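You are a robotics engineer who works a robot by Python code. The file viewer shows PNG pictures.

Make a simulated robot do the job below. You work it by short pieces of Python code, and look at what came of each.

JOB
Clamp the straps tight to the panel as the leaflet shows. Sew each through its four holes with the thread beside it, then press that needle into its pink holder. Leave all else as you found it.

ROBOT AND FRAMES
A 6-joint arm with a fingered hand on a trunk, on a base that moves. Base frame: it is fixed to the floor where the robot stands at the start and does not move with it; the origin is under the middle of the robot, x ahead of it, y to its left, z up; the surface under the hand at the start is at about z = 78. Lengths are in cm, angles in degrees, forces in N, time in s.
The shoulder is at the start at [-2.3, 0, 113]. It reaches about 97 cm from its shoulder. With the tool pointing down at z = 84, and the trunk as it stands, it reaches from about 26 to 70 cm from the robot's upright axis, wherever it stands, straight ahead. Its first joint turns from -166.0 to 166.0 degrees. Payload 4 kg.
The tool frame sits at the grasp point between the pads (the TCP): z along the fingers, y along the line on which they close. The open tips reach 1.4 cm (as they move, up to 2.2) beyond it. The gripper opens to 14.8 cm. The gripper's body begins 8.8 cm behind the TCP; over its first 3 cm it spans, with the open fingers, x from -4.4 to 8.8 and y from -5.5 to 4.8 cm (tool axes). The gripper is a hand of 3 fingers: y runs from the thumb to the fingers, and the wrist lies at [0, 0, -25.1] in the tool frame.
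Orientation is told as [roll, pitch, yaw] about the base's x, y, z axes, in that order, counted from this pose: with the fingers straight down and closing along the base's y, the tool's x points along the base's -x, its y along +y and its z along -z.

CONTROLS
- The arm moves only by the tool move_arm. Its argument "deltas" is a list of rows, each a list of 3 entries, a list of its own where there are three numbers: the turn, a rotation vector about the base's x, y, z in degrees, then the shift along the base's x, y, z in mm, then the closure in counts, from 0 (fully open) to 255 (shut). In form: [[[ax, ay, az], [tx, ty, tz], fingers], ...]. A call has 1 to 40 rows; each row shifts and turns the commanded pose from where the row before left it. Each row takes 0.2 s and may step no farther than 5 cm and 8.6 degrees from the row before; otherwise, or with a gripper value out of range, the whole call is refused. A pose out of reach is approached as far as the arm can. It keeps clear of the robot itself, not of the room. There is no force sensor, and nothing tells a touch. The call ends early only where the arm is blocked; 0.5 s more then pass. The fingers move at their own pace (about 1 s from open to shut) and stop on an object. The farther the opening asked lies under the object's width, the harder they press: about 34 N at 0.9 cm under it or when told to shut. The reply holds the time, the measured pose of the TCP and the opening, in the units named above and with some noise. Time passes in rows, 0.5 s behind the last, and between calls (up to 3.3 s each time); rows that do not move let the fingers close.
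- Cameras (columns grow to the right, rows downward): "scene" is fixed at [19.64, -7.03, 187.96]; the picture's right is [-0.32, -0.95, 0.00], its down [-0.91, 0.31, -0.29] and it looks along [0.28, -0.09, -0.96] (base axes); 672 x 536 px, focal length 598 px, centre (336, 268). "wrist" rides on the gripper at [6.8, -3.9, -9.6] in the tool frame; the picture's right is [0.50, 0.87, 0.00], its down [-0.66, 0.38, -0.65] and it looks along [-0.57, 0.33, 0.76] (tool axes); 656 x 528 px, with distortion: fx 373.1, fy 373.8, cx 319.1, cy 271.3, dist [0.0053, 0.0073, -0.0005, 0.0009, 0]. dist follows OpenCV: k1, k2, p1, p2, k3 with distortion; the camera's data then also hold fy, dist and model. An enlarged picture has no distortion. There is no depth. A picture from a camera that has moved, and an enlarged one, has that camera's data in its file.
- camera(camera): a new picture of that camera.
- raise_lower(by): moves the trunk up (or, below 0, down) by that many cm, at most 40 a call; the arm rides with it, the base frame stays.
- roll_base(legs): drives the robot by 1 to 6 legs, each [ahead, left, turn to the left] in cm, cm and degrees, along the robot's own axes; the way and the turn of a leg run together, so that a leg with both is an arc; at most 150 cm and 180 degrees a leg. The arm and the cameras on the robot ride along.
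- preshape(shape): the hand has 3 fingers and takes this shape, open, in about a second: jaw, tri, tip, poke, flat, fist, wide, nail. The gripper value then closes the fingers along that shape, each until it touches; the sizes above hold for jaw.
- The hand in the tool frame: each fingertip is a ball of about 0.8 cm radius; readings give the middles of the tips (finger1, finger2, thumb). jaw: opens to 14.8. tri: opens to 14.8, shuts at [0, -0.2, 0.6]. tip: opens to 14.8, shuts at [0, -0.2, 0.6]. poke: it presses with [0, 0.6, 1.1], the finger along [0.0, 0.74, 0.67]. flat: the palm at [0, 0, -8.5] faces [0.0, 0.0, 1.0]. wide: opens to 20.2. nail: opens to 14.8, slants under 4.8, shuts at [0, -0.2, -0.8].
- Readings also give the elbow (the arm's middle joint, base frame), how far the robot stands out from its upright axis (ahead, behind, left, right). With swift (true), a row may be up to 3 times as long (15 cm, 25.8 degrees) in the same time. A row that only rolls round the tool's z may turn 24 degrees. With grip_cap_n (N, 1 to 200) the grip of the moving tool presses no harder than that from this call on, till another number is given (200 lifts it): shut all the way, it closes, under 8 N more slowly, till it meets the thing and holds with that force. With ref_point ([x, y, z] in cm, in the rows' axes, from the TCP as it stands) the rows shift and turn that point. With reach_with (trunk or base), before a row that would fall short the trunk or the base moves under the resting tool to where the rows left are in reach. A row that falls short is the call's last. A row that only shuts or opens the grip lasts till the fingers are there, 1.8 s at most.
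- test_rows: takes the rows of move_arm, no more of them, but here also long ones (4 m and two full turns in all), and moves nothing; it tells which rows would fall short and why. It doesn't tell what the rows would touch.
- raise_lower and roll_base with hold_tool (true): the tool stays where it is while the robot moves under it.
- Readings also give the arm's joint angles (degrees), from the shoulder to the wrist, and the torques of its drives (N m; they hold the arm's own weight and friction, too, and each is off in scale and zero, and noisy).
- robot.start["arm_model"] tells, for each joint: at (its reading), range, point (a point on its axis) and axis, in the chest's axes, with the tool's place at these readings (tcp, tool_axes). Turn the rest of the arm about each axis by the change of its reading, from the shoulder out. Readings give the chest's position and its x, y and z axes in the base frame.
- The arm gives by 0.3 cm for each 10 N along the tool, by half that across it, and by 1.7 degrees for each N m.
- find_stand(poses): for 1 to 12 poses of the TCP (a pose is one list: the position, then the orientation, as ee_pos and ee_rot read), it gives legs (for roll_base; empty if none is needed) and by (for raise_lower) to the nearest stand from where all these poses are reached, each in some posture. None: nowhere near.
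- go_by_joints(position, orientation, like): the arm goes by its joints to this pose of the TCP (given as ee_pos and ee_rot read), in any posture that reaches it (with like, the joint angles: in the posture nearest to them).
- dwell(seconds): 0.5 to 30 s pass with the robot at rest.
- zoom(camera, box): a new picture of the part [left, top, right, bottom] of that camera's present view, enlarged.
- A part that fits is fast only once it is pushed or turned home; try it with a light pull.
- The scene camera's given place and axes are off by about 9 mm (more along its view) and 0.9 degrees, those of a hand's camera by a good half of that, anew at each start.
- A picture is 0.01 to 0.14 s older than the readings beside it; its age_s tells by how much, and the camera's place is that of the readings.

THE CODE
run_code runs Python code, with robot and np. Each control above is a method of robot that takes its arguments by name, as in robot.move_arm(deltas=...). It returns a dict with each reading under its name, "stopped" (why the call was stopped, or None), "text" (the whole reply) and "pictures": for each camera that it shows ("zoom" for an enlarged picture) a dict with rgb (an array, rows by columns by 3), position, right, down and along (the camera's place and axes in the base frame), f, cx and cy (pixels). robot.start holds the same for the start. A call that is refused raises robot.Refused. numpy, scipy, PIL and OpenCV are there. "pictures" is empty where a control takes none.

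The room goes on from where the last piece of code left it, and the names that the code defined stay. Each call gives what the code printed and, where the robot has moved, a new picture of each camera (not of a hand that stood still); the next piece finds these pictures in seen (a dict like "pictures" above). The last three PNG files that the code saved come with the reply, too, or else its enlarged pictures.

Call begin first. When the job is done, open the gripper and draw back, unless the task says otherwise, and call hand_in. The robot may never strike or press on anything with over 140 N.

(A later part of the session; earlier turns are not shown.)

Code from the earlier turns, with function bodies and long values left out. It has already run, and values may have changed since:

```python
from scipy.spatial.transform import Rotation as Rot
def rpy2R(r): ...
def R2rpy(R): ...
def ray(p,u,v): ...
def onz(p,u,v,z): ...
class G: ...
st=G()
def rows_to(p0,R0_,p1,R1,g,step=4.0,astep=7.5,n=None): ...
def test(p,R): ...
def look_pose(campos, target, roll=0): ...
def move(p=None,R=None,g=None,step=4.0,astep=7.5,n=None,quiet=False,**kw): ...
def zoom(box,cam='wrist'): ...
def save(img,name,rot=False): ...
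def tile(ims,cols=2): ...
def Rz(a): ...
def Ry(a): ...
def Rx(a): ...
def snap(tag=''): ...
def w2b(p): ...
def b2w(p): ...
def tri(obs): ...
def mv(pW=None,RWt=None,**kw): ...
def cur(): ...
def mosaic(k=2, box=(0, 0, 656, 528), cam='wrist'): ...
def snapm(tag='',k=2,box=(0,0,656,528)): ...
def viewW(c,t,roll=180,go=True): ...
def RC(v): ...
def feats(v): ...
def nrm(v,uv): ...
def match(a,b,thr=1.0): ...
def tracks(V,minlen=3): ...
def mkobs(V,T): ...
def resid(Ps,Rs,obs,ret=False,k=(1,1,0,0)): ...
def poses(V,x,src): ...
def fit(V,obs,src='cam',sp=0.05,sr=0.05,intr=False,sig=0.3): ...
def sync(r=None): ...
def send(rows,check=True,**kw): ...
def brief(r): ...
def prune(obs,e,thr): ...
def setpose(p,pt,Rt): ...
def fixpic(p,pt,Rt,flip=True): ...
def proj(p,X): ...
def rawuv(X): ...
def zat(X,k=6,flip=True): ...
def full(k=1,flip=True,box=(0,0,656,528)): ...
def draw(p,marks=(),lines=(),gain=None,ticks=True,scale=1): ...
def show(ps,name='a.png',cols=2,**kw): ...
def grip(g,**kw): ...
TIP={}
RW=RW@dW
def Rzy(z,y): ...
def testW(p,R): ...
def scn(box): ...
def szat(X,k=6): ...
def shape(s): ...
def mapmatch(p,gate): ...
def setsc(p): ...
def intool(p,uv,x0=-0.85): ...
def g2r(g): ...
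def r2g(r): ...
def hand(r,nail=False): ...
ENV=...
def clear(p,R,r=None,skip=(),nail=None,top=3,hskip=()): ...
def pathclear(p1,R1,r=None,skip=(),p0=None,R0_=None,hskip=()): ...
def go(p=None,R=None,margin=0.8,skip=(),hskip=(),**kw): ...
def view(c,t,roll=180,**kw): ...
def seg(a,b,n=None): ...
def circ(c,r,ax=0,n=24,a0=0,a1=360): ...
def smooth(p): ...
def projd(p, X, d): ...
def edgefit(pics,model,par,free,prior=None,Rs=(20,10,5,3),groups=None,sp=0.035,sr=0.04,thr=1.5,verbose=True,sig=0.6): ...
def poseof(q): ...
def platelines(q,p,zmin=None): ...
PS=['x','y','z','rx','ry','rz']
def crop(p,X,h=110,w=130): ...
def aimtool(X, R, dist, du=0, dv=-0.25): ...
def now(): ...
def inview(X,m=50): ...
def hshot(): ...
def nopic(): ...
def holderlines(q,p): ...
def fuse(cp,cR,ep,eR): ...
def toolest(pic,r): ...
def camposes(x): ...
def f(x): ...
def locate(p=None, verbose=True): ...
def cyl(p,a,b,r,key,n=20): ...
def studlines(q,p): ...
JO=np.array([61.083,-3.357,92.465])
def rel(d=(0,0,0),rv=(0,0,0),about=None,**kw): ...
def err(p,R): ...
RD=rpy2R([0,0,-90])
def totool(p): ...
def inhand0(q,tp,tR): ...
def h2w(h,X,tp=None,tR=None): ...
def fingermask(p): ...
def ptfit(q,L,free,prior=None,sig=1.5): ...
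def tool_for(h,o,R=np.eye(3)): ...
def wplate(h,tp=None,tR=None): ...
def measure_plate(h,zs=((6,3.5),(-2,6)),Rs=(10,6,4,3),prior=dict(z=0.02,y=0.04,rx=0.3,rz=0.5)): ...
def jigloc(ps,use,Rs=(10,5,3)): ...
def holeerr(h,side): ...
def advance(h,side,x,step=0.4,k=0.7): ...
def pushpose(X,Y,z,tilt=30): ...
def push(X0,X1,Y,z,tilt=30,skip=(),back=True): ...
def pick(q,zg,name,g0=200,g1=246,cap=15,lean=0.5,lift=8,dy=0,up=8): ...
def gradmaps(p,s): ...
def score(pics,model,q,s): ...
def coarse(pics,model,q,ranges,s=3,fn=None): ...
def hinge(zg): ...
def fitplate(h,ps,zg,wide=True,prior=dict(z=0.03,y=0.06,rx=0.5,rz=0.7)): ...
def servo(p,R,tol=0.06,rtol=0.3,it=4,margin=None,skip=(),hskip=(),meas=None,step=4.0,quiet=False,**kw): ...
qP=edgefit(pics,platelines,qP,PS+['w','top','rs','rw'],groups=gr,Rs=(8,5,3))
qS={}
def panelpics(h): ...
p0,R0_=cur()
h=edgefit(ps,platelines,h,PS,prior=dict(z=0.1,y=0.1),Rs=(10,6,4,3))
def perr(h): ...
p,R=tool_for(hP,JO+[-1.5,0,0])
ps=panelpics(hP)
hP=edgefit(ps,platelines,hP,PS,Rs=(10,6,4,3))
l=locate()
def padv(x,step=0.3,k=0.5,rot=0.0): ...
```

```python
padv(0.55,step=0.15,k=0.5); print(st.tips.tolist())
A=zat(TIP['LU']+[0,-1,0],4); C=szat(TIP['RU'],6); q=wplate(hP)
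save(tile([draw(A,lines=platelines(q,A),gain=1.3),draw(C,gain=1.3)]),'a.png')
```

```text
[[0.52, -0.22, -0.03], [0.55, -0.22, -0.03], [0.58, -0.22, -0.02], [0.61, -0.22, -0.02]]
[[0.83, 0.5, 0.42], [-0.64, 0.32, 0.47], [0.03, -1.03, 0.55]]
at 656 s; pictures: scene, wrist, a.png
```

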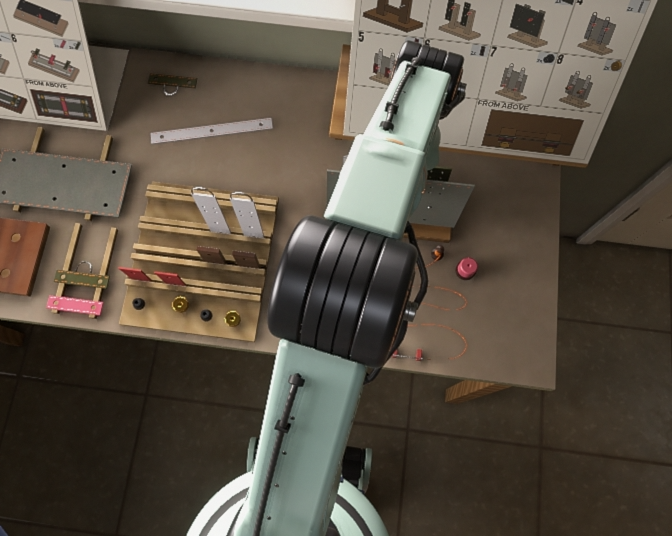

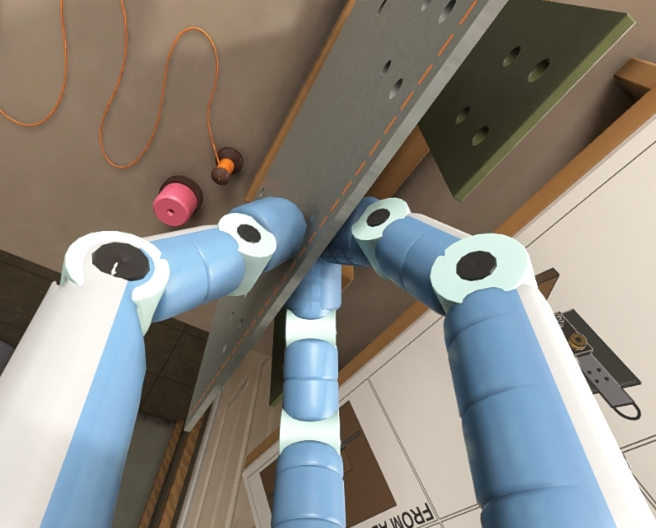

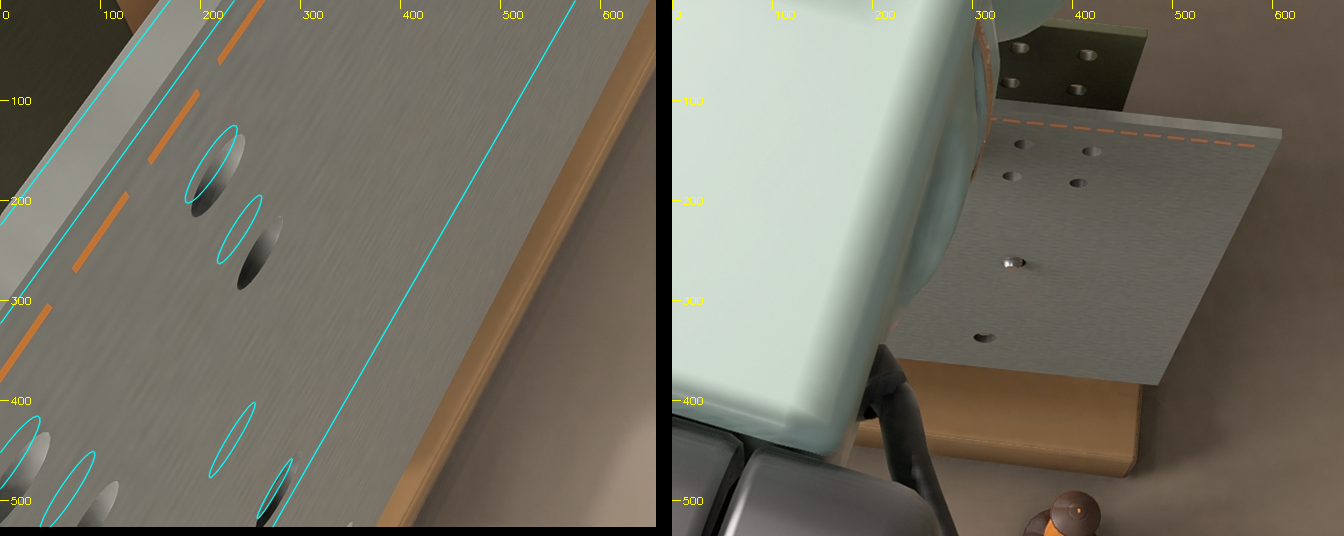

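```python
padv(0.2,step=0.15,k=0.9)
def refitP():
    global hP,ps
    ps=panelpics(hP); h=coarse(ps,platelines,hP,dict(x=[-.1,-.05,0,.05,.1],ry=np.arange(-6,6.1,0.4),rz=[-2,-1,0,1,2]),4,hinge(7))
    hP=edgefit(ps,platelines,h,PS,prior=dict(z=0.1,y=0.1),Rs=(10,6,4,3)); print(perr(hP).round(2).tolist())
refitP()
C=szat(TIP['RU']+[0,0,-2],6); C=crop(C,TIP['RU']+[0,0,-2.5],100,120)
save(tile([draw(ps[1],lines=platelines(hP,ps[1]),gain=1.3),draw(C,gain=1.3,scale=2.6)]),'a.png')
```

```text
[[0.08, -0.02, -0.09], [0.11, -0.03, -0.09], [0.15, -0.02, -0.07], [0.18, -0.03, -0.07]]
x=-0.374(0.002) y=0.102(0.004) z=-7.487(0.006) rx=-0.289(0.034) ry=-0.958(0.013) rz=-0.159(0.011) | n [144, 132, 134] med [0.2, 0.4, 0.2]
[[-0.23, -0.01, -0.04], [-0.39, -0.03, -0.04], [-0.01, -0.01, -0.01], [-0.18, -0.03, -0.01]]
at 665 s; pictures: scene, wrist, a.png
```

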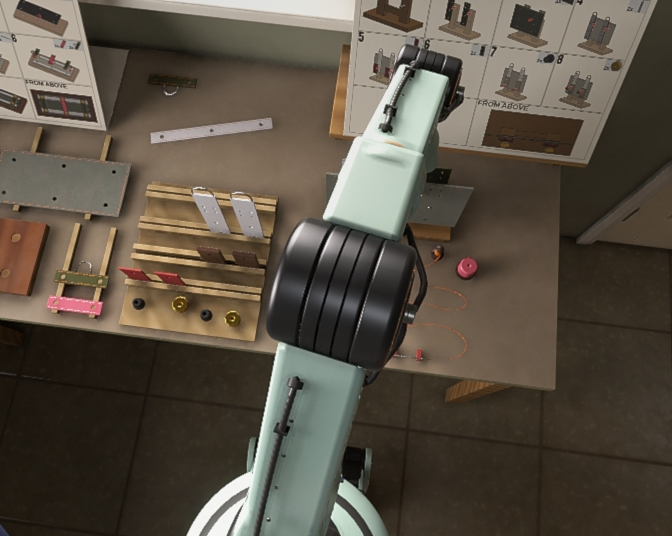

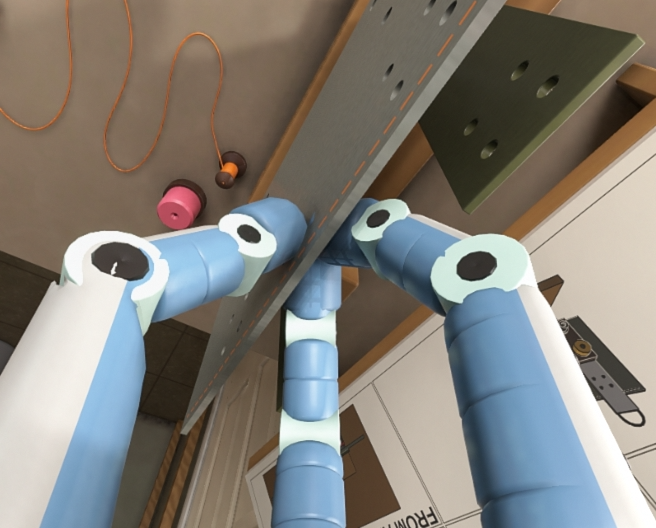

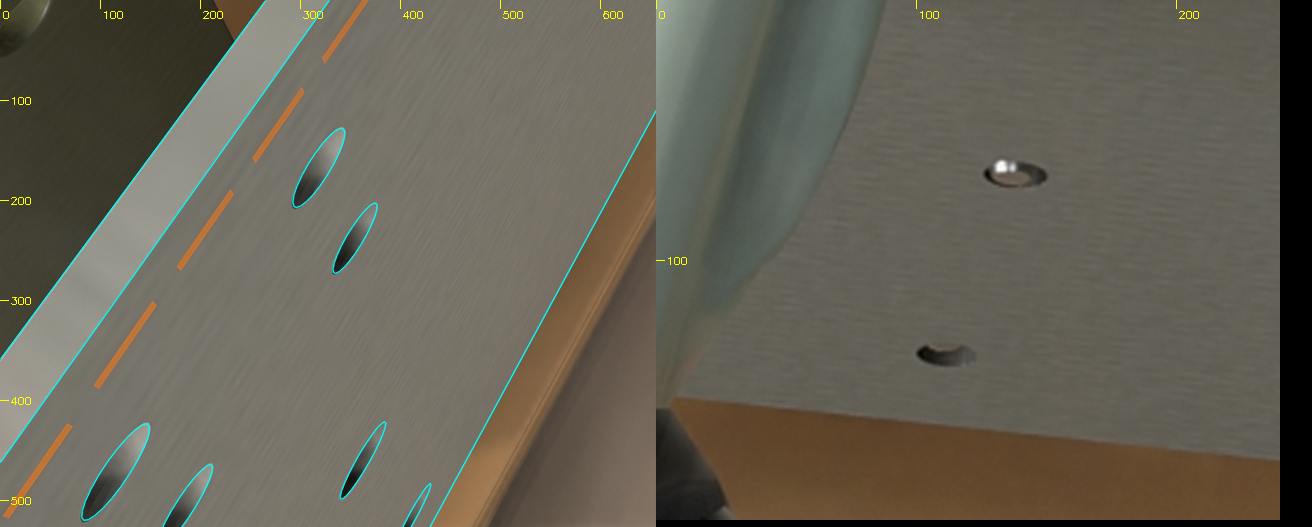

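```python
rel([0.0,0.04,0.03],[0,-1.5,-0.5],about=h2w(hP,[0,0,0]),step=0.15); now(); print(perr(hP).round(2).tolist())
padv(0.15,step=0.1,k=0.5); padv(0.45,step=0.1,k=0.5)
refitP()
C=szat(TIP['RU']+[0,0,-2],6); C=crop(C,TIP['RU']+[0,0,-2.5],100,120)
save(tile([draw(ps[1],lines=platelines(hP,ps[1]),gain=1.3),draw(C,gain=1.3,scale=2.6)]),'a.png')
```

```text
[[-0.03, 0.02, 0.04], [-0.08, 0.02, 0.04], [0.02, 0.03, 0.04], [-0.03, 0.02, 0.04]]
[[0.09, 0.05, -0.07], [0.04, 0.05, -0.07], [0.14, 0.05, -0.07], [0.09, 0.05, -0.07]]
[[0.4, 0.01, 0.04], [0.35, 0.01, 0.04], [0.44, 0.01, 0.04], [0.39, 0.01, 0.04]]
x=-0.343(0.002) y=0.111(0.004) z=-7.529(0.006) rx=-0.207(0.037) ry=-1.241(0.014) rz=-0.459(0.011) | n [147, 133, 131] med [0.3, 0.4, 0.2]
[[0.46, 0.02, 0.01], [0.43, 0.03, 0.01], [0.44, 0.02, -0.01], [0.42, 0.03, -0.01]]
at 677 s; pictures: scene, wrist, a.png
```

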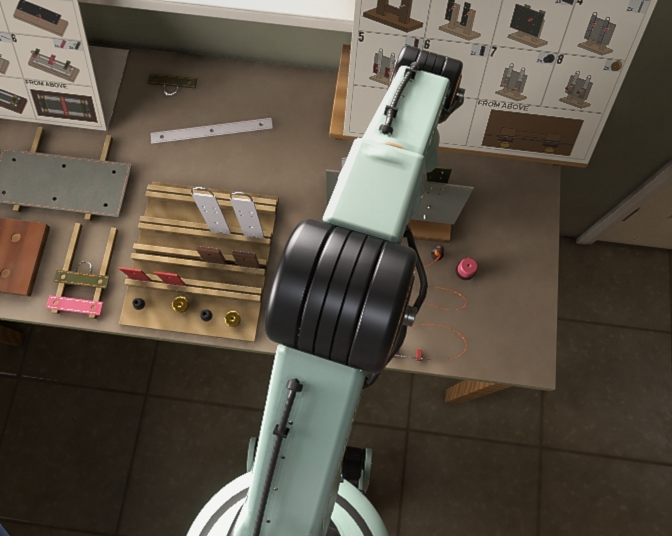

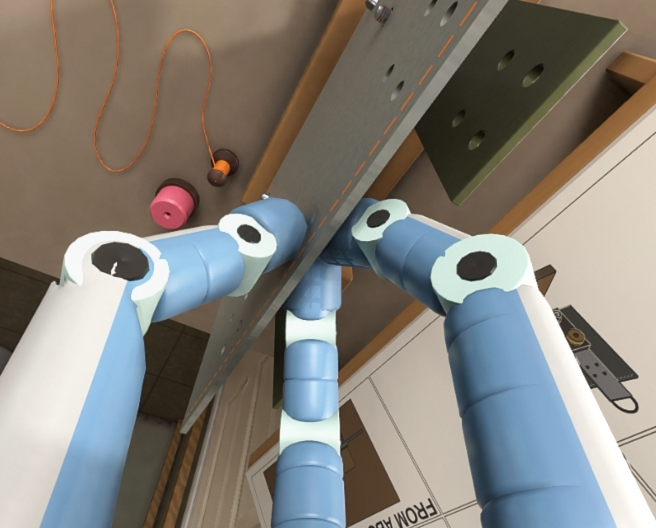

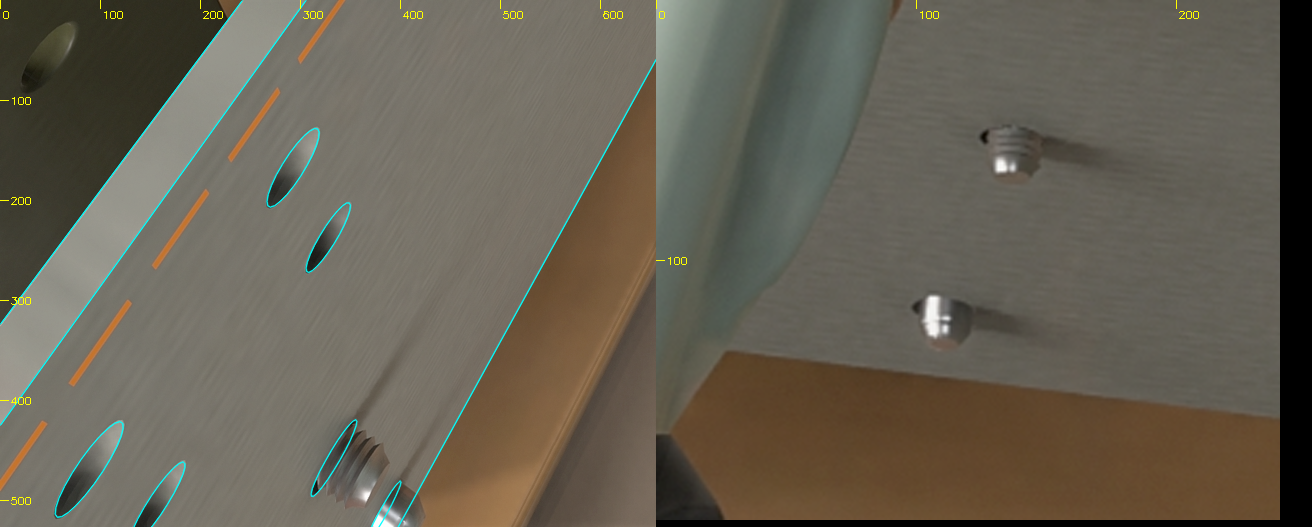

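```python
for x in(1.1,1.8,2.4): padv(x,step=0.15,k=0.4)
refitP(); padv(2.8,step=0.15,k=0.3); refitP()
grip(218); rel([0,0,4],step=1); rel([-4,0,3]); grip(244)
ENV['PJ']=([63.6,-14.9,85.4],[64.2,8.2,101.0])
p,R=pushpose(61.5,-3.36,90.5,35); go(p+[-2,0,8],R)
push(62.3,63.95,-3.36,90.5,35)
rel([-4,0,12]); grip(0)
view([50,14,112],[64,-3,93]); A=zat([64,2.6,93],3); B=zat([64,-9.3,93],3)
qPJ=dict(qP,id='PJ',x=63.8,y=-3.357,z=92.42,ry=0,rx=0,rz=0); qPJ.pop('zlo'); qPJ=edgefit([A,B],platelines,qPJ,['x','ry','rz'],Rs=(10,5,3))
save(tile([draw(p,lines=platelines(qPJ,p),gain=1.3) for p in(A,B)]),'a.png')
```

```text
[[1.16, 0.08, -0.04], [1.14, 0.08, -0.04], [1.15, 0.08, -0.04], [1.13, 0.08, -0.04]]
[[1.77, 0.15, 0.01], [1.74, 0.16, 0.01], [1.75, 0.15, -0.01], [1.73, 0.16, -0.01]]
[[2.43, 0.09, 0.03], [2.41, 0.1, 0.03], [2.4, 0.09, 0.01], [2.38, 0.1, 0.01]]
x=-0.257(0.002) y=0.052(0.004) z=-7.516(0.006) rx=-0.645(0.036) ry=-1.904(0.014) rz=-0.882(0.010) | n [151, 145, 131] med [0.3, 0.5, 0.1]
[[2.56, 0.03, -0.01], [2.6, 0.0, -0.01], [2.45, 0.03, 0.06], [2.48, 0.0, 0.06]]
[[2.83, -0.04, -0.02], [2.86, -0.07, -0.02], [2.71, -0.04, 0.05], [2.74, -0.07, 0.05]]
x=-0.385(0.002) y=0.076(0.004) z=-7.500(0.006) rx=-0.474(0.038) ry=-0.918(0.015) rz=-0.819(0.011) | n [147, 136, 133] med [0.7, 0.7, 0.2]
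[[2.69, -0.01, 0.02], [2.64, -0.03, 0.02], [2.59, -0.01, 0.05], [2.53, -0.03, 0.05]]
Traceback (most recent call last):
  File "code30", line 49, in go
    return mv(p,R,**kw)
  File "code12", line 3, in mv
    return move(None if pW is None else w2b(pW), None if RWt is None else RW@RWt, **kw)
  File "code6", line 18, in move
    r=send(rows_to(st.p,st.R,p,R,g,step,astep,n),**kw)
  File "code18", line 11, in send
    if 'every row is in reach' not in t: raise RuntimeError(t)
                                         ^^^^^^^^^^^^^^^^^^^^^
RuntimeError: would fall short: row 5 (row 5: the arm can't take that pose from this posture; short by 0.6 cm and 2.0 degrees; another posture of the arm reaches the last pose; with reach_with the robot looks for a place from which the rows are in reach)
fingertips at the last pose, as now bent (base frame): [[51.8, -28.0, 98.0], [51.0, -29.6, 98.0], [50.2, -28.3, 97.1]]
at 700 s; pictures: scene, wrist, 1099_zoom.png, 1100_zoom.png, 1101_zoom.png
```

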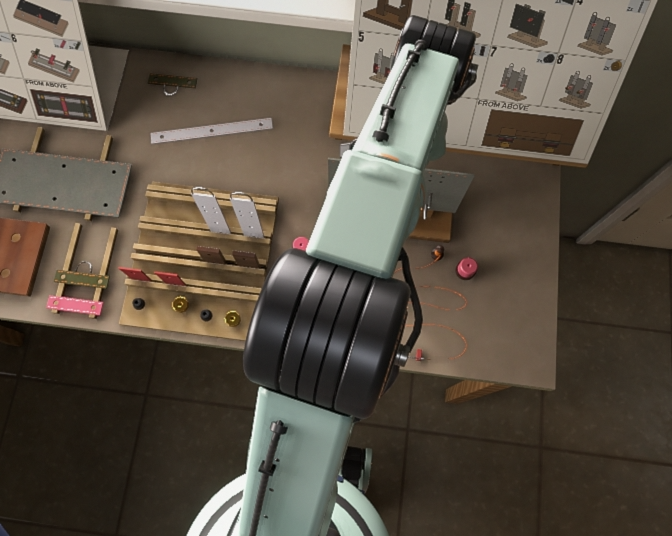

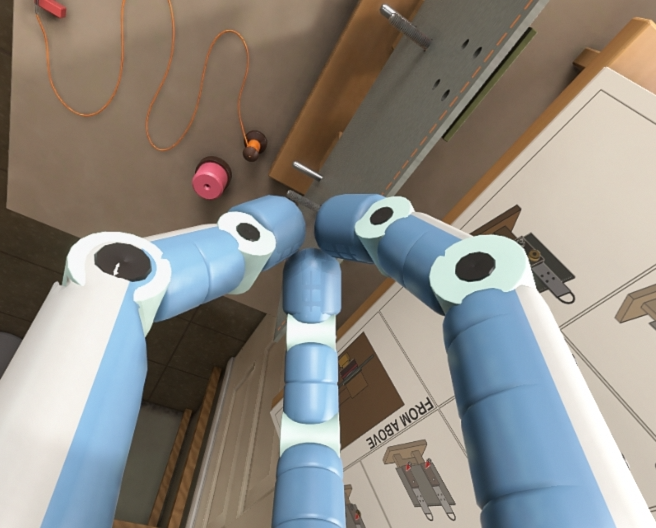

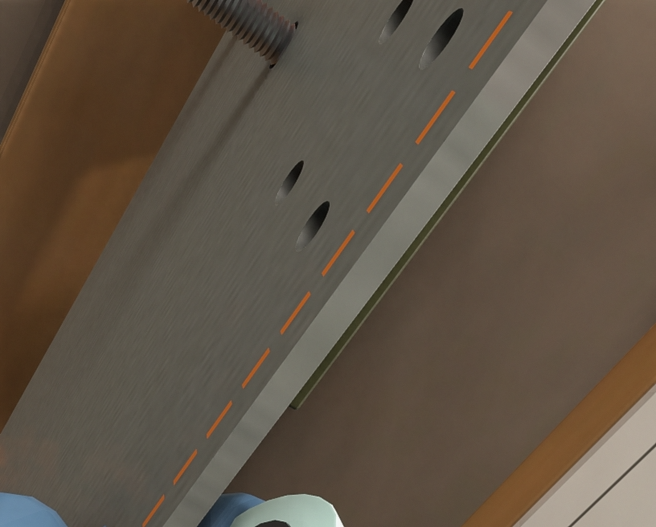

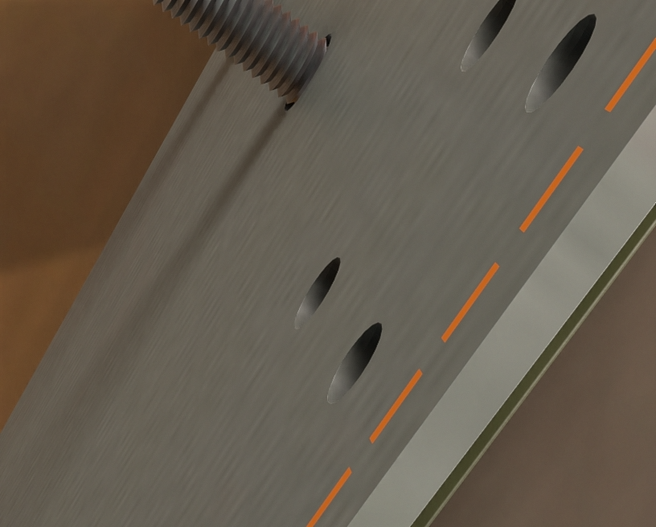

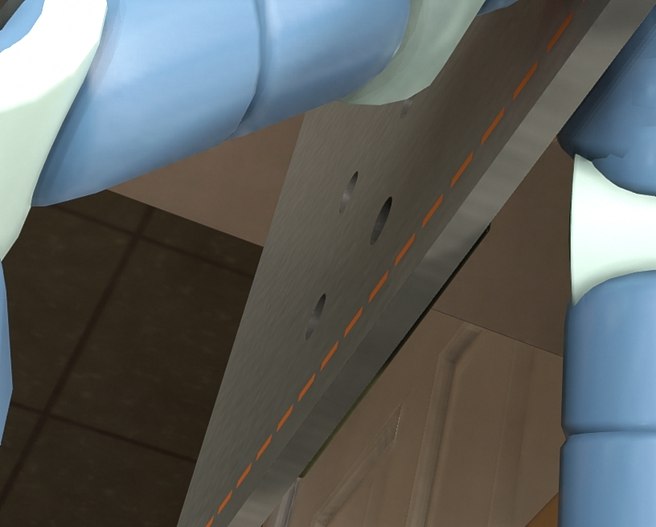

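```python
nopic()
AM=robot.start['arm_model']; JI=[0,1,3,4,5,6]
def chest():
    r=st.last; return b2w(r['chest position']),RW.T@np.array(r['chest axes']).T
def fk(q,ch=None):
    cp,cR=ch or chest(); p=np.zeros(3); R=np.eye(3); P=[];Ax=[]
    for i,j in enumerate(JI):
        a=np.array(AM['axis'][j]); a=a/np.linalg.norm(a); o=np.array(AM['point'][j]); P.append(cp+cR@(p+R@o)); Ax.append(cR@R@a)
        Q=Rot.from_rotvec(a*np.radians(q[i]-AM['at'][j])).as_matrix(); p=p+R@(o-Q@o); R=R@Q
    return cp+cR@(p+R@np.array(AM['tcp'])),cR@R@np.array(AM['tool_axes']).T,np.array(P),np.array(Ax)
def qnow(): return np.array(st.last['joint angles'])[JI]
def ik(p,R,q0,ch=None,it=30):
    q=np.array(q0,float)
    for _ in range(it):
        t,Rt,P,Ax=fk(q,ch); e=np.r_[np.array(p)-t,20*Rot.from_matrix(R@Rt.T).as_rotvec()]
        if np.linalg.norm(e)<0.01: break
        J=np.r_[np.cross(Ax,t-P).T,20*Ax.T]; dq=np.linalg.solve(J.T@J+0.05*np.eye(6),J.T@e); dq*=min(1,0.4/np.abs(dq).max()); q+=np.degrees(dq)
    return q,np.linalg.norm(e)
LIM=np.array([AM['range'][j] for j in JI])
def track(poses,q0=None,ch=None,start=None):
    q=qnow() if q0 is None else np.array(q0,float); p0,R0_=start or fk(q,ch)[:2]; out=[]
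    for p,R in poses:
        rv=Rot.from_matrix(R@R0_.T).as_rotvec(); n=int(max(np.linalg.norm(np.array(p)-p0)/3,np.linalg.norm(rv)/0.1))+1; Q=[];E=[]
        for t in np.linspace(0,1,n+1)[1:]:
            q,e=ik(p0+(np.array(p)-p0)*t,Rot.from_rotvec(rv*t).as_matrix()@R0_,q,ch); Q.append(q.copy()); E.append(e)
        Q=np.array(Q); mg=np.minimum(Q-LIM[:,0],LIM[:,1]-Q).min()
        print('  q',q.round(0),'min|j6| %.0f  limit margin %.0f  minJ2 %.0f err %.2f'%(np.abs(Q[:,4]).min(),mg,Q[:,1].min(),max(E))); p0,R0_=np.array(p),R; out.append(q.copy())
    return out
now(); t,Rt,_,_=fk(qnow()); print(t-st.tp,Rot.from_matrix(Rt@st.tR.T).as_rotvec(degrees=True))
def pushpose(X,Y,z,tilt=30,lean=0):
    R=Rx(lean)@Ry(-tilt)@RD; return np.array([X-0.8,Y,z])-R@[0,0.53,0.58],R
for lean in(-20,20):
    p,R=pushpose(61.5,-3.36,90.5,30,lean); track([(p+[-2,0,8],R),(p,R),(p+[2.5,0,0],R)]); print(clear(p+[2.3,0,0],R))
```

```text
[ 0.121 -0.092 -0.048] [-0.044 -0.004 -0.035]
  q [  5.  14. 128. -93.  15.  80.] min|j6| 15  limit margin 19  minJ2 13 err 0.01
  q [   5.   27.  125. -125.   19.  114.] min|j6| 16  limit margin 20  minJ2 18 err 0.00
  q [   5.   29.  120. -117.   17.  106.] min|j6| 17  limit margin 27  minJ2 29 err 0.00
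[(-0.2, 'PJ', 'f1tip'), (0.13, 'studLU', 'f11'), (0.6, 'GL', 'f11')]
  q [ 27.  18. 121.  72.  34. -80.] min|j6| 33  limit margin 26  minJ2 16 err 0.01
  q [ 25.  30. 118.  87.  31. -97.] min|j6| 31  limit margin 27  minJ2 22 err 0.00
  q [ 24.  32. 113.  83.  30. -92.] min|j6| 30  limit margin 34  minJ2 32 err 0.00
[(-0.2, 'PJ', 'f1tip'), (0.14, 'studRU', 'f21'), (0.59, 'GR', 'f21')]
at 704 s; pictures: scene, wrist, z.png
```

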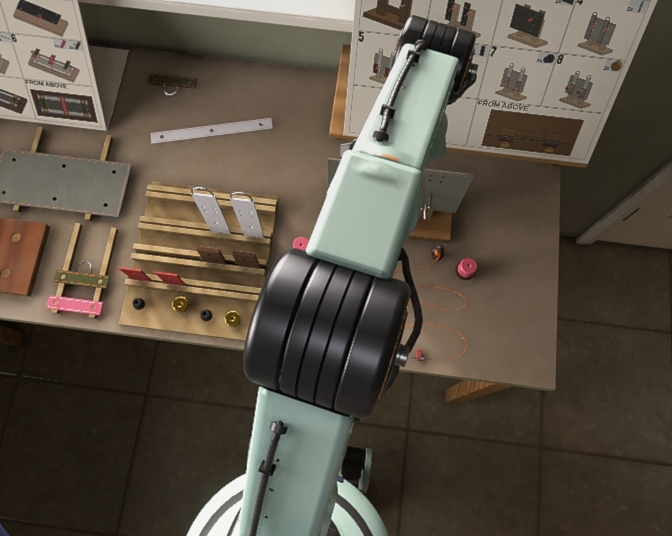

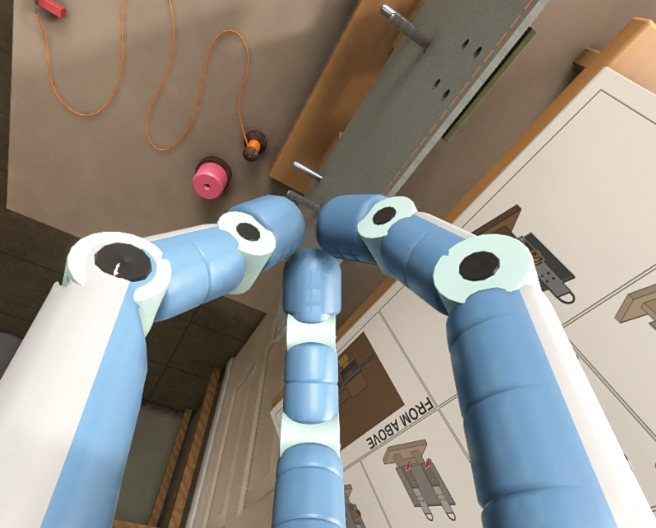

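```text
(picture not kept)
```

```python
nopic()
def push(X0,X1,Y,z,tilt=30,lean=0,skip=(),back=True,pre=True):
    p,R=pushpose(X0,Y,z,tilt,lean)
    if pre: go(p+[-2,0,8],R)
    servo(p,R,tol=0.2,rtol=0.8,it=2,margin=0.2,skip=skip)
    rel([X1-X0-(st.tp-p)[0],0,0],step=0.25); now(); print('pushed to',(st.tp+st.tR@st.tips[:2].mean(0)+[0.8,0,0]).round(2),st.tips.round(2).tolist())
    if back: rel([X0-X1,0,0],step=1)
push(62.3,64.0,-2.8,90.3,30,13)
rel([-3,0,8]); go([52,0,110],RD,g=0)
view([50,14,113],[64,-3,93]); A=zat([64,2.6,93],3); B=zat([64,-9.3,93],3)
qPJ=dict(qP,id='PJ',x=63.8,y=-3.357,z=92.42,ry=0,rx=0,rz=0); qPJ.pop('zlo'); qPJ=edgefit([A,B],platelines,qPJ,['x','ry','rz'],Rs=(10,5,3))
save(tile([draw(p,lines=platelines(qPJ,p),gain=1.3) for p in(A,B)]),'a.png')
```

```text
t 709.3 W [58.94 -3.05 98.05] [ 29.6  12.8 -90.5] w 0.59 J [22, 18, 121, 70, 24, -78]
servo 2 at [60.87 -2.8  90.49] err [-0.12 -0.05  0.04] [ 0.07  0.14 -0.05] w 0.59
pushed to [63.82 -2.78 90.37] [[0.94, 0.52, 0.56], [-0.84, 0.47, 0.63], [-0.07, -1.02, 0.63]]
t 719.3 W [ 52.24  -0.37 109.48] [  0.2  -0.5 -90.2] w 14.67 J [11, 8, 104, 1, 60, -9]
t 720.7 W [ 55.8    6.71 104.  ] [  3.6  -6.1 -81.1] w 14.67 J [-2, 14, 106, -8, 49, 0]
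x=63.824(0.003) ry=0.052(0.031) rz=-0.003(0.022) | n [276, 266] med [0.9, 1.0]
at 722 s; pictures: scene, wrist, z.png, a.png
```

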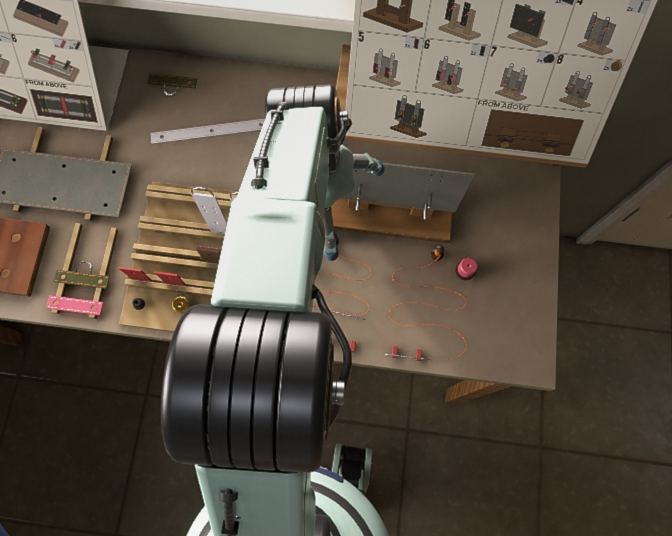

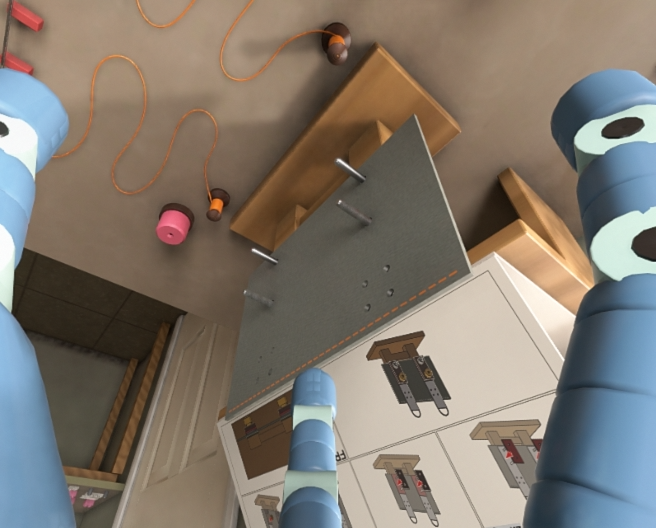

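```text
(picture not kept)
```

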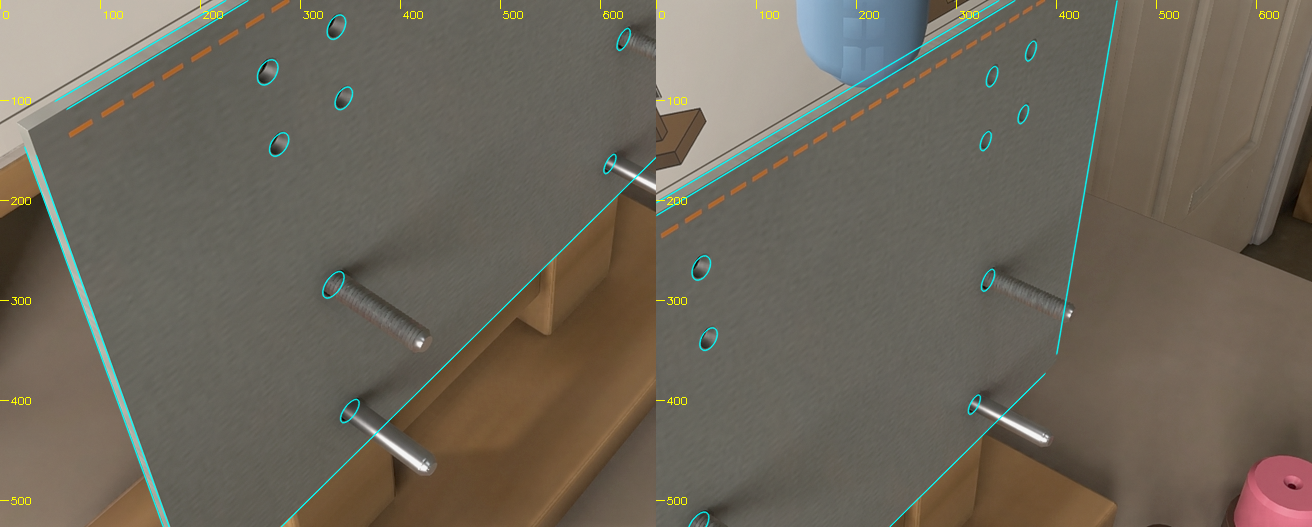

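```python
nopic()
ENV['PJ']=([63.8,-14.9,85.4],[64.15,8.2,101.0])
go([52,22,112],RD,g=205)
hS=pick(qS[0],10.3,'S1',g0=205,cap=15,up=8); print({k:round(hS[k],2) for k in PS})
def strappics(h): return [fingermask(totool(zat(h2w(h,[0,0.3,z]),k))) for z,k in((9.5,3.5),(1,6))]
p0,R0_=cur(); go([p0[0],p0[1],116],step=3); go([54,-9,116],step=3); go([55,-9.3,106],step=3); now()
ps=strappics(hS); h=fitplate(hS,ps,10.3)
save(tile([draw(p,lines=platelines(h,p),gain=1.0) for p in ps]),'a.png')
```

```text
t 726.6 W [ 52.13  21.78 111.59] [  0.   -0.3 -90.4] w 7.01 J [-18, 10, 98, -3, 65, 22]
[(1.31, 'S2', 'f21'), (8.35, 'B1', 'thtip'), (9.38, 'B2', 'thtip')]
servo 2 at [56.98 27.68 99.25] err [-0.01 -0.12  0.08] [ 0.37 -0.08  0.04] w 2.92
servo 3 at [57.03 27.65 96.17] err [-0.06 -0.09 -0.04] [-0.25 -0.15 -0.03] w 2.92
1.06 [[0.6, 0.57, 0.32], [-0.62, 0.4, 0.32], [0.03, -0.89, 0.39]]
0.99 [[0.62, 0.36, 0.27], [-0.49, 0.37, 0.3], [0.02, -1.01, 0.47]]
{'x': np.float64(-0.56), 'y': np.float64(-0.16), 'z': np.float64(-10.92), 'rx': np.float64(-0.34), 'ry': np.float64(0.57), 'rz': np.float64(-0.1)}
t 743.8 W [ 56.89  27.55 115.77] [ -0.9   0.3 -90. ] w 0.99 J [-22, 19, 77, -2, 78, 25]
t 747.1 W [ 54.24  -9.22 115.8 ] [ -0.8   0.3 -90. ] w 0.99 J [22, 12, 88, 3, 74, -20]
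t 748.5 W [ 55.1   -9.72 105.47] [ -0.9   0.1 -90. ] w 0.99 J [21, 18, 96, 3, 60, -21]
x=0.032(0.004) y=-0.039(0.007) z=-10.850(0.019) rx=0.373(0.034) ry=-2.348(0.015) rz=-0.456(0.044) | n [136, 168] med [0.2, 0.2]
at 749 s; pictures: scene, wrist, z.png, a.png
```

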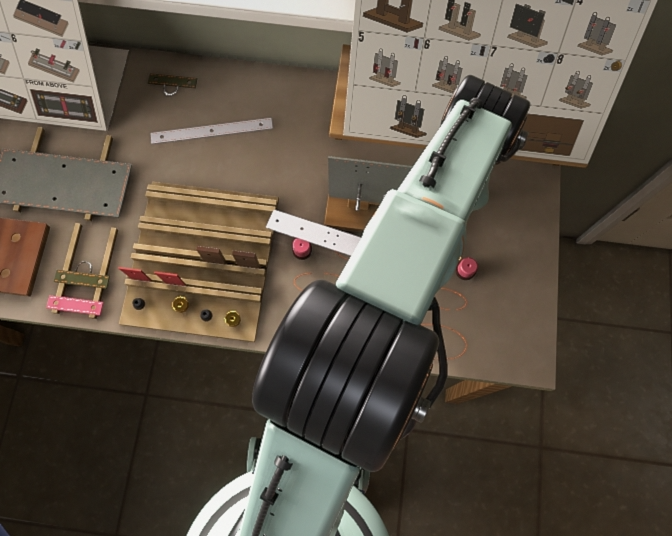

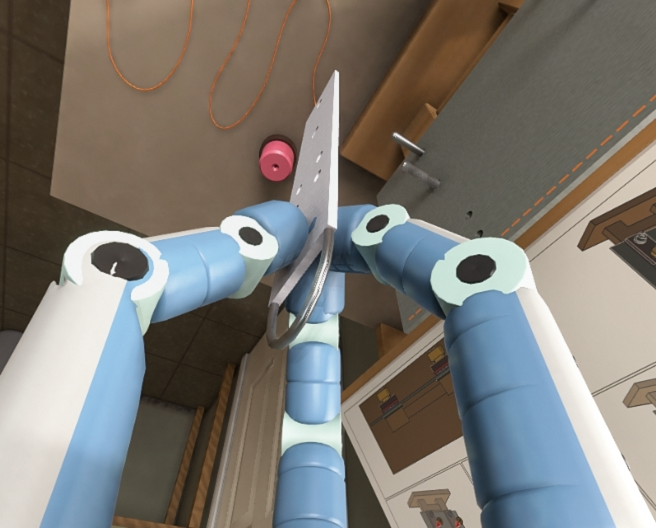

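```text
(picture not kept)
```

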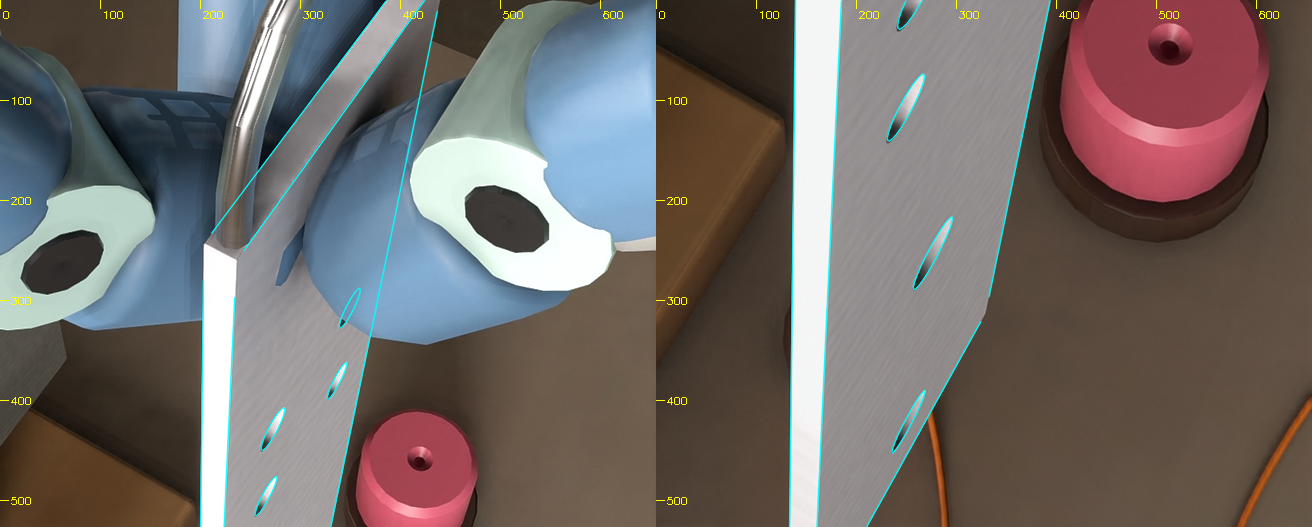

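```python
hS=h; del ENV['S2']
show([szat([57,10,82],4)],'a.png',gain=1.2)
```

```text
at 753 s; pictures: a.png
```

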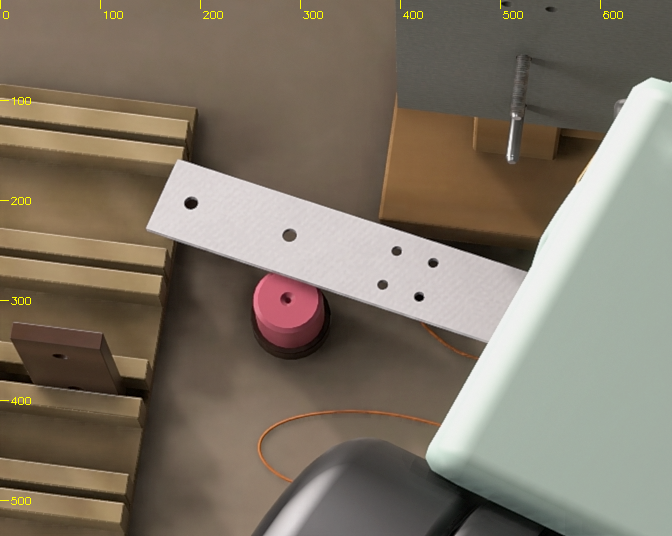

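```python
nopic()
ENV['S2f']=([53,-3,80],[62,20,82.3])
def mount(h,side,xend,zs,zg,loc=True):
    p,R=tool_for(h,TIP[side+'U']+[-1.7,0,0]); servo(p,R,margin=0.8,tol=0.1,rtol=0.3,step=2)
    h,ps=measure_plate(h,zs)
    if loc:
        B=zat(TIP[side+'U']+[0.6,0,-2.5],5); jigloc([B],(side+'U',side+'L'))
    def adv(x,step=0.1,k=0.5,rot=0):
        a,b=holeerr(h,side); m=(a+b)/2; rv=err(*tool_for(h,JO))[1]*rot
        rel([x-m[0],-k*m[1],-k*m[2]],rv,about=h2w(h,[0,0,-2.5]),step=step); now(); a,b=holeerr(h,side); print('holes',a.round(2),b.round(2)); return max(np.abs(a[1:]).max(),np.abs(b[1:]).max())
    t=h['t']; e=adv(-t-0.5,0.3,rot=0.4); e=adv(-t-0.15,rot=0.3)
    for i in range(4):
        if e>0.08: e=adv(-t-0.15,rot=0.3)
    adv(-t+0.2); adv(0.15); adv(0.5)
    B=zat(TIP[side+'U']+[0,0,-2.5],6); save(draw(B,lines=platelines(wplate(h),B)),'a.png'); return h
ZS=((9.5,3.5),(1,6))
hS=mount(hS,'R',2.45,ZS,10.3)
```

```text
servo 2 at [ 59.77  -9.18 103.35] err [ 0.02 -0.07 -0.04] [-0.11 -0.04 -0.07] w 0.5
x=0.018(0.005) y=-0.036(0.012) z=-10.847(0.019) rx=0.464(0.098) ry=-2.053(0.026) rz=-0.412(0.133) | n [40, 39] med [1.2, 0.8]
jigloc [ 0.049 -0.04   0.063] [ 0.002 -0.006 -0.004]
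holes [-0.63  0.05  0.08] [-0.63  0.04  0.08]
holes [-0.49 -0.08 -0.03] [-0.5  -0.09 -0.03]
holes [-0.43  0.02 -0.02] [-0.43  0.02 -0.02]
holes [-0.1   0.05  0.06] [-0.1   0.05  0.06]
holes [ 0.08 -0.12 -0.03] [ 0.07 -0.13 -0.03]
holes [ 0.53  0.02 -0.08] [ 0.52  0.02 -0.08]
at 773 s; pictures: scene, wrist, z.png, a.png
```

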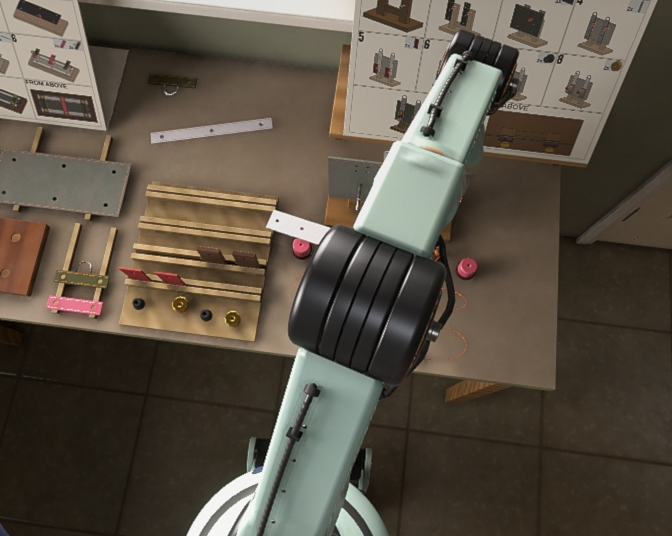

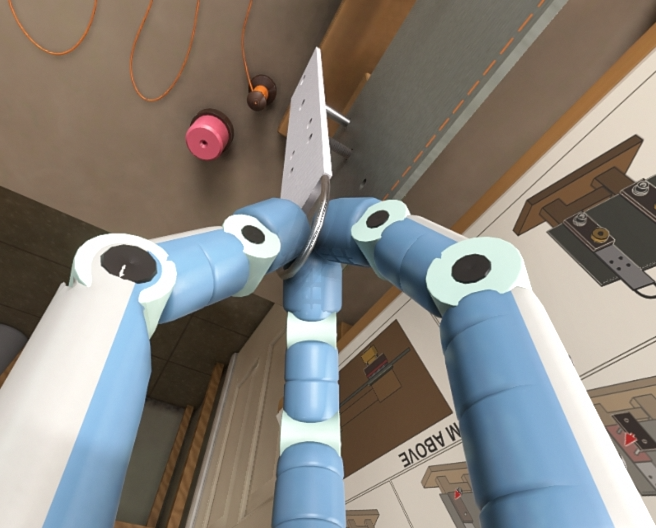

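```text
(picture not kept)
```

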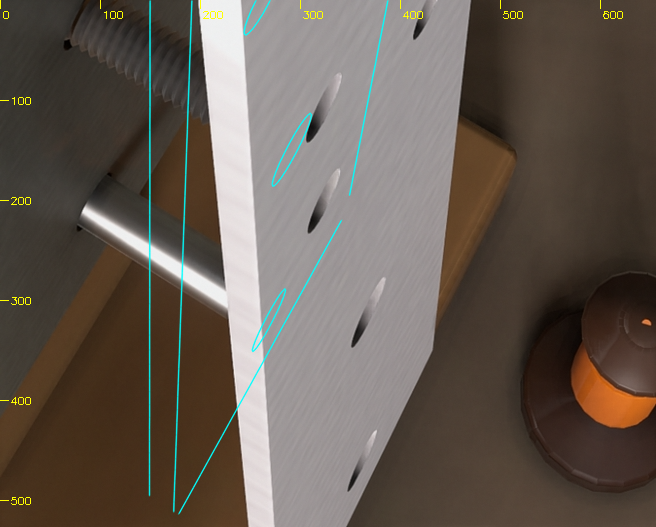

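```python
now(); print(st.last['grip_width'],st.tips.tolist(),st.tp)
A=fingermask(totool(zat(st.tp+st.tR@[0,-0.3,1.5],4))); B=fingermask(totool(zat(h2w(hS,[-0.8,0.3,0]),5)))
save(tile([draw(A),draw(B)]),'a.png')
```

```text
0.41 [[0.8, 0.42, 0.54], [-0.74, 0.49, 0.66], [-0.05, -0.99, 0.6]] [ 61.99   -9.192 103.229]
at 777 s; pictures: scene, wrist, a.png
```

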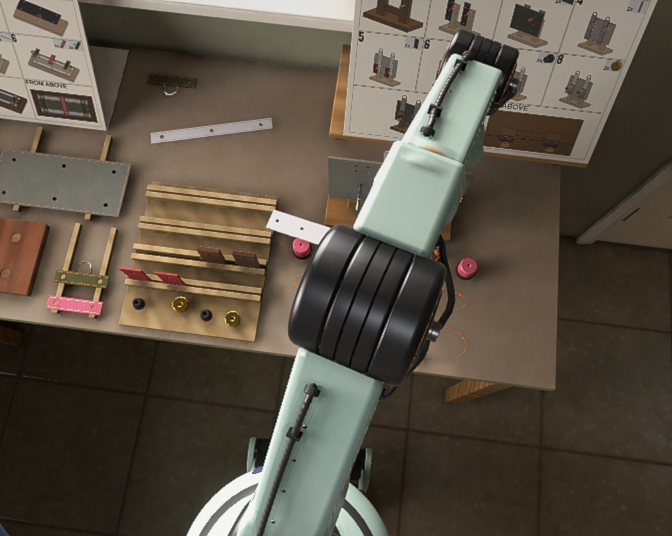

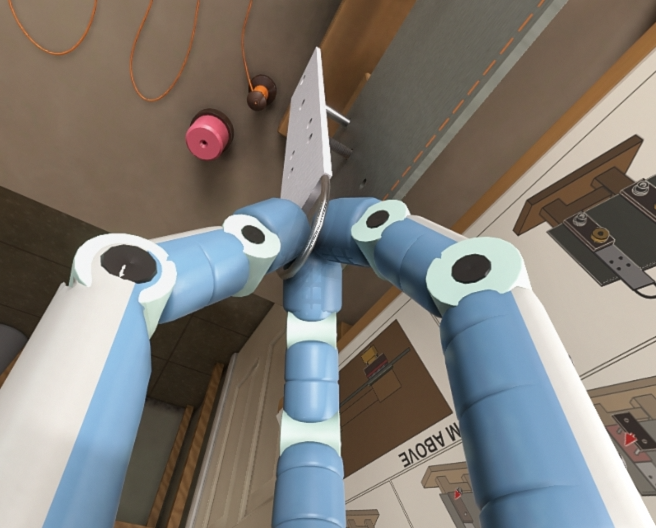

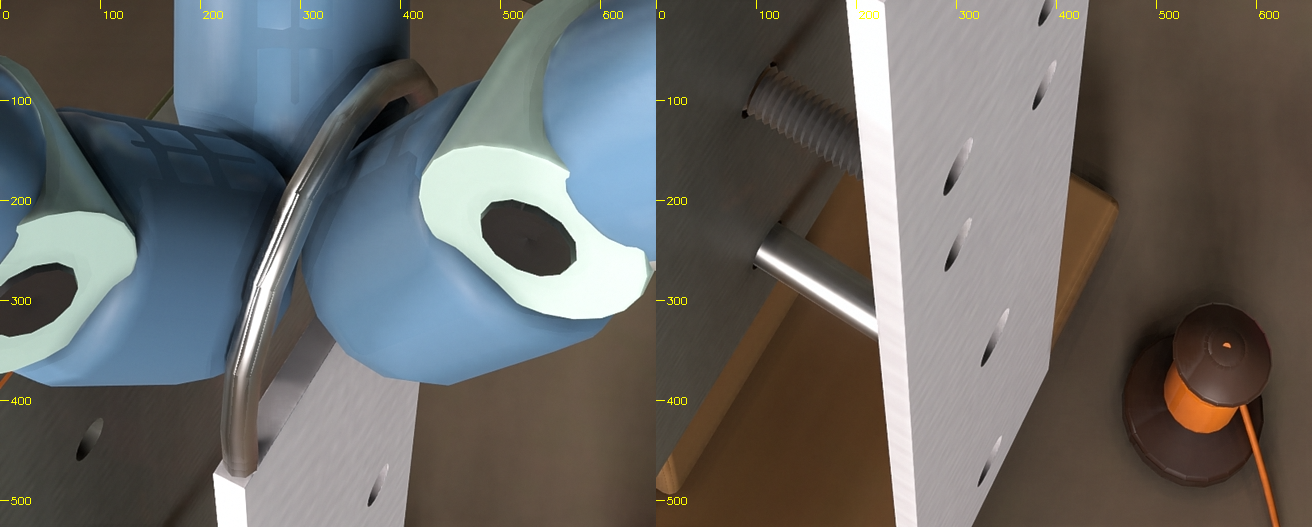

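```python
nopic()
rel([-4,0,0],step=0.5); rel([-3,0,8],step=1); now(); print(st.tp,st.last['grip_width'])
h=dict(hS); h.update(z=-13.9,x=-0.25,ry=0,y=0,rx=0)
def strappics(h): return [fingermask(totool(zat(h2w(h,[0,0.3,z]),k))) for z,k in((9.5,4),(1,6))]
ps=strappics(h)
save(tile([draw(p,lines=platelines(h,p),gain=1.0) for p in ps]),'a.png')
```

```text
[ 55.063  -9.147 111.513] 0.41
at 785 s; pictures: scene, wrist, z.png, a.png
```

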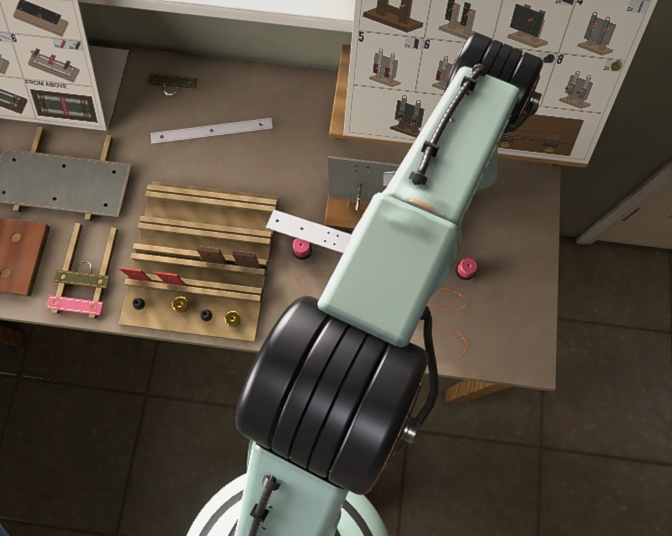

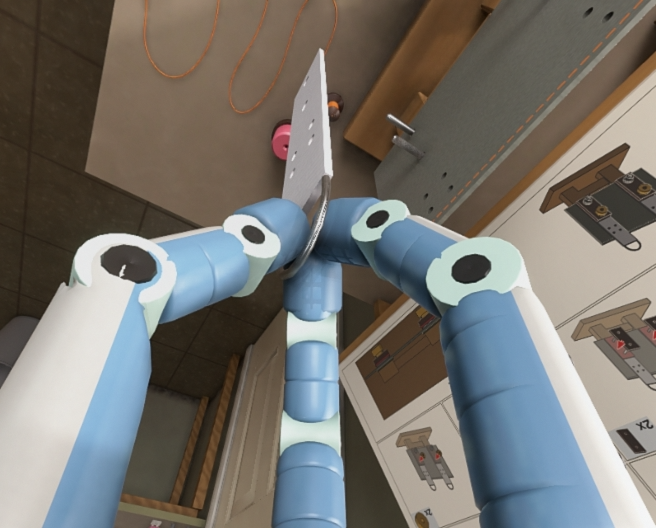

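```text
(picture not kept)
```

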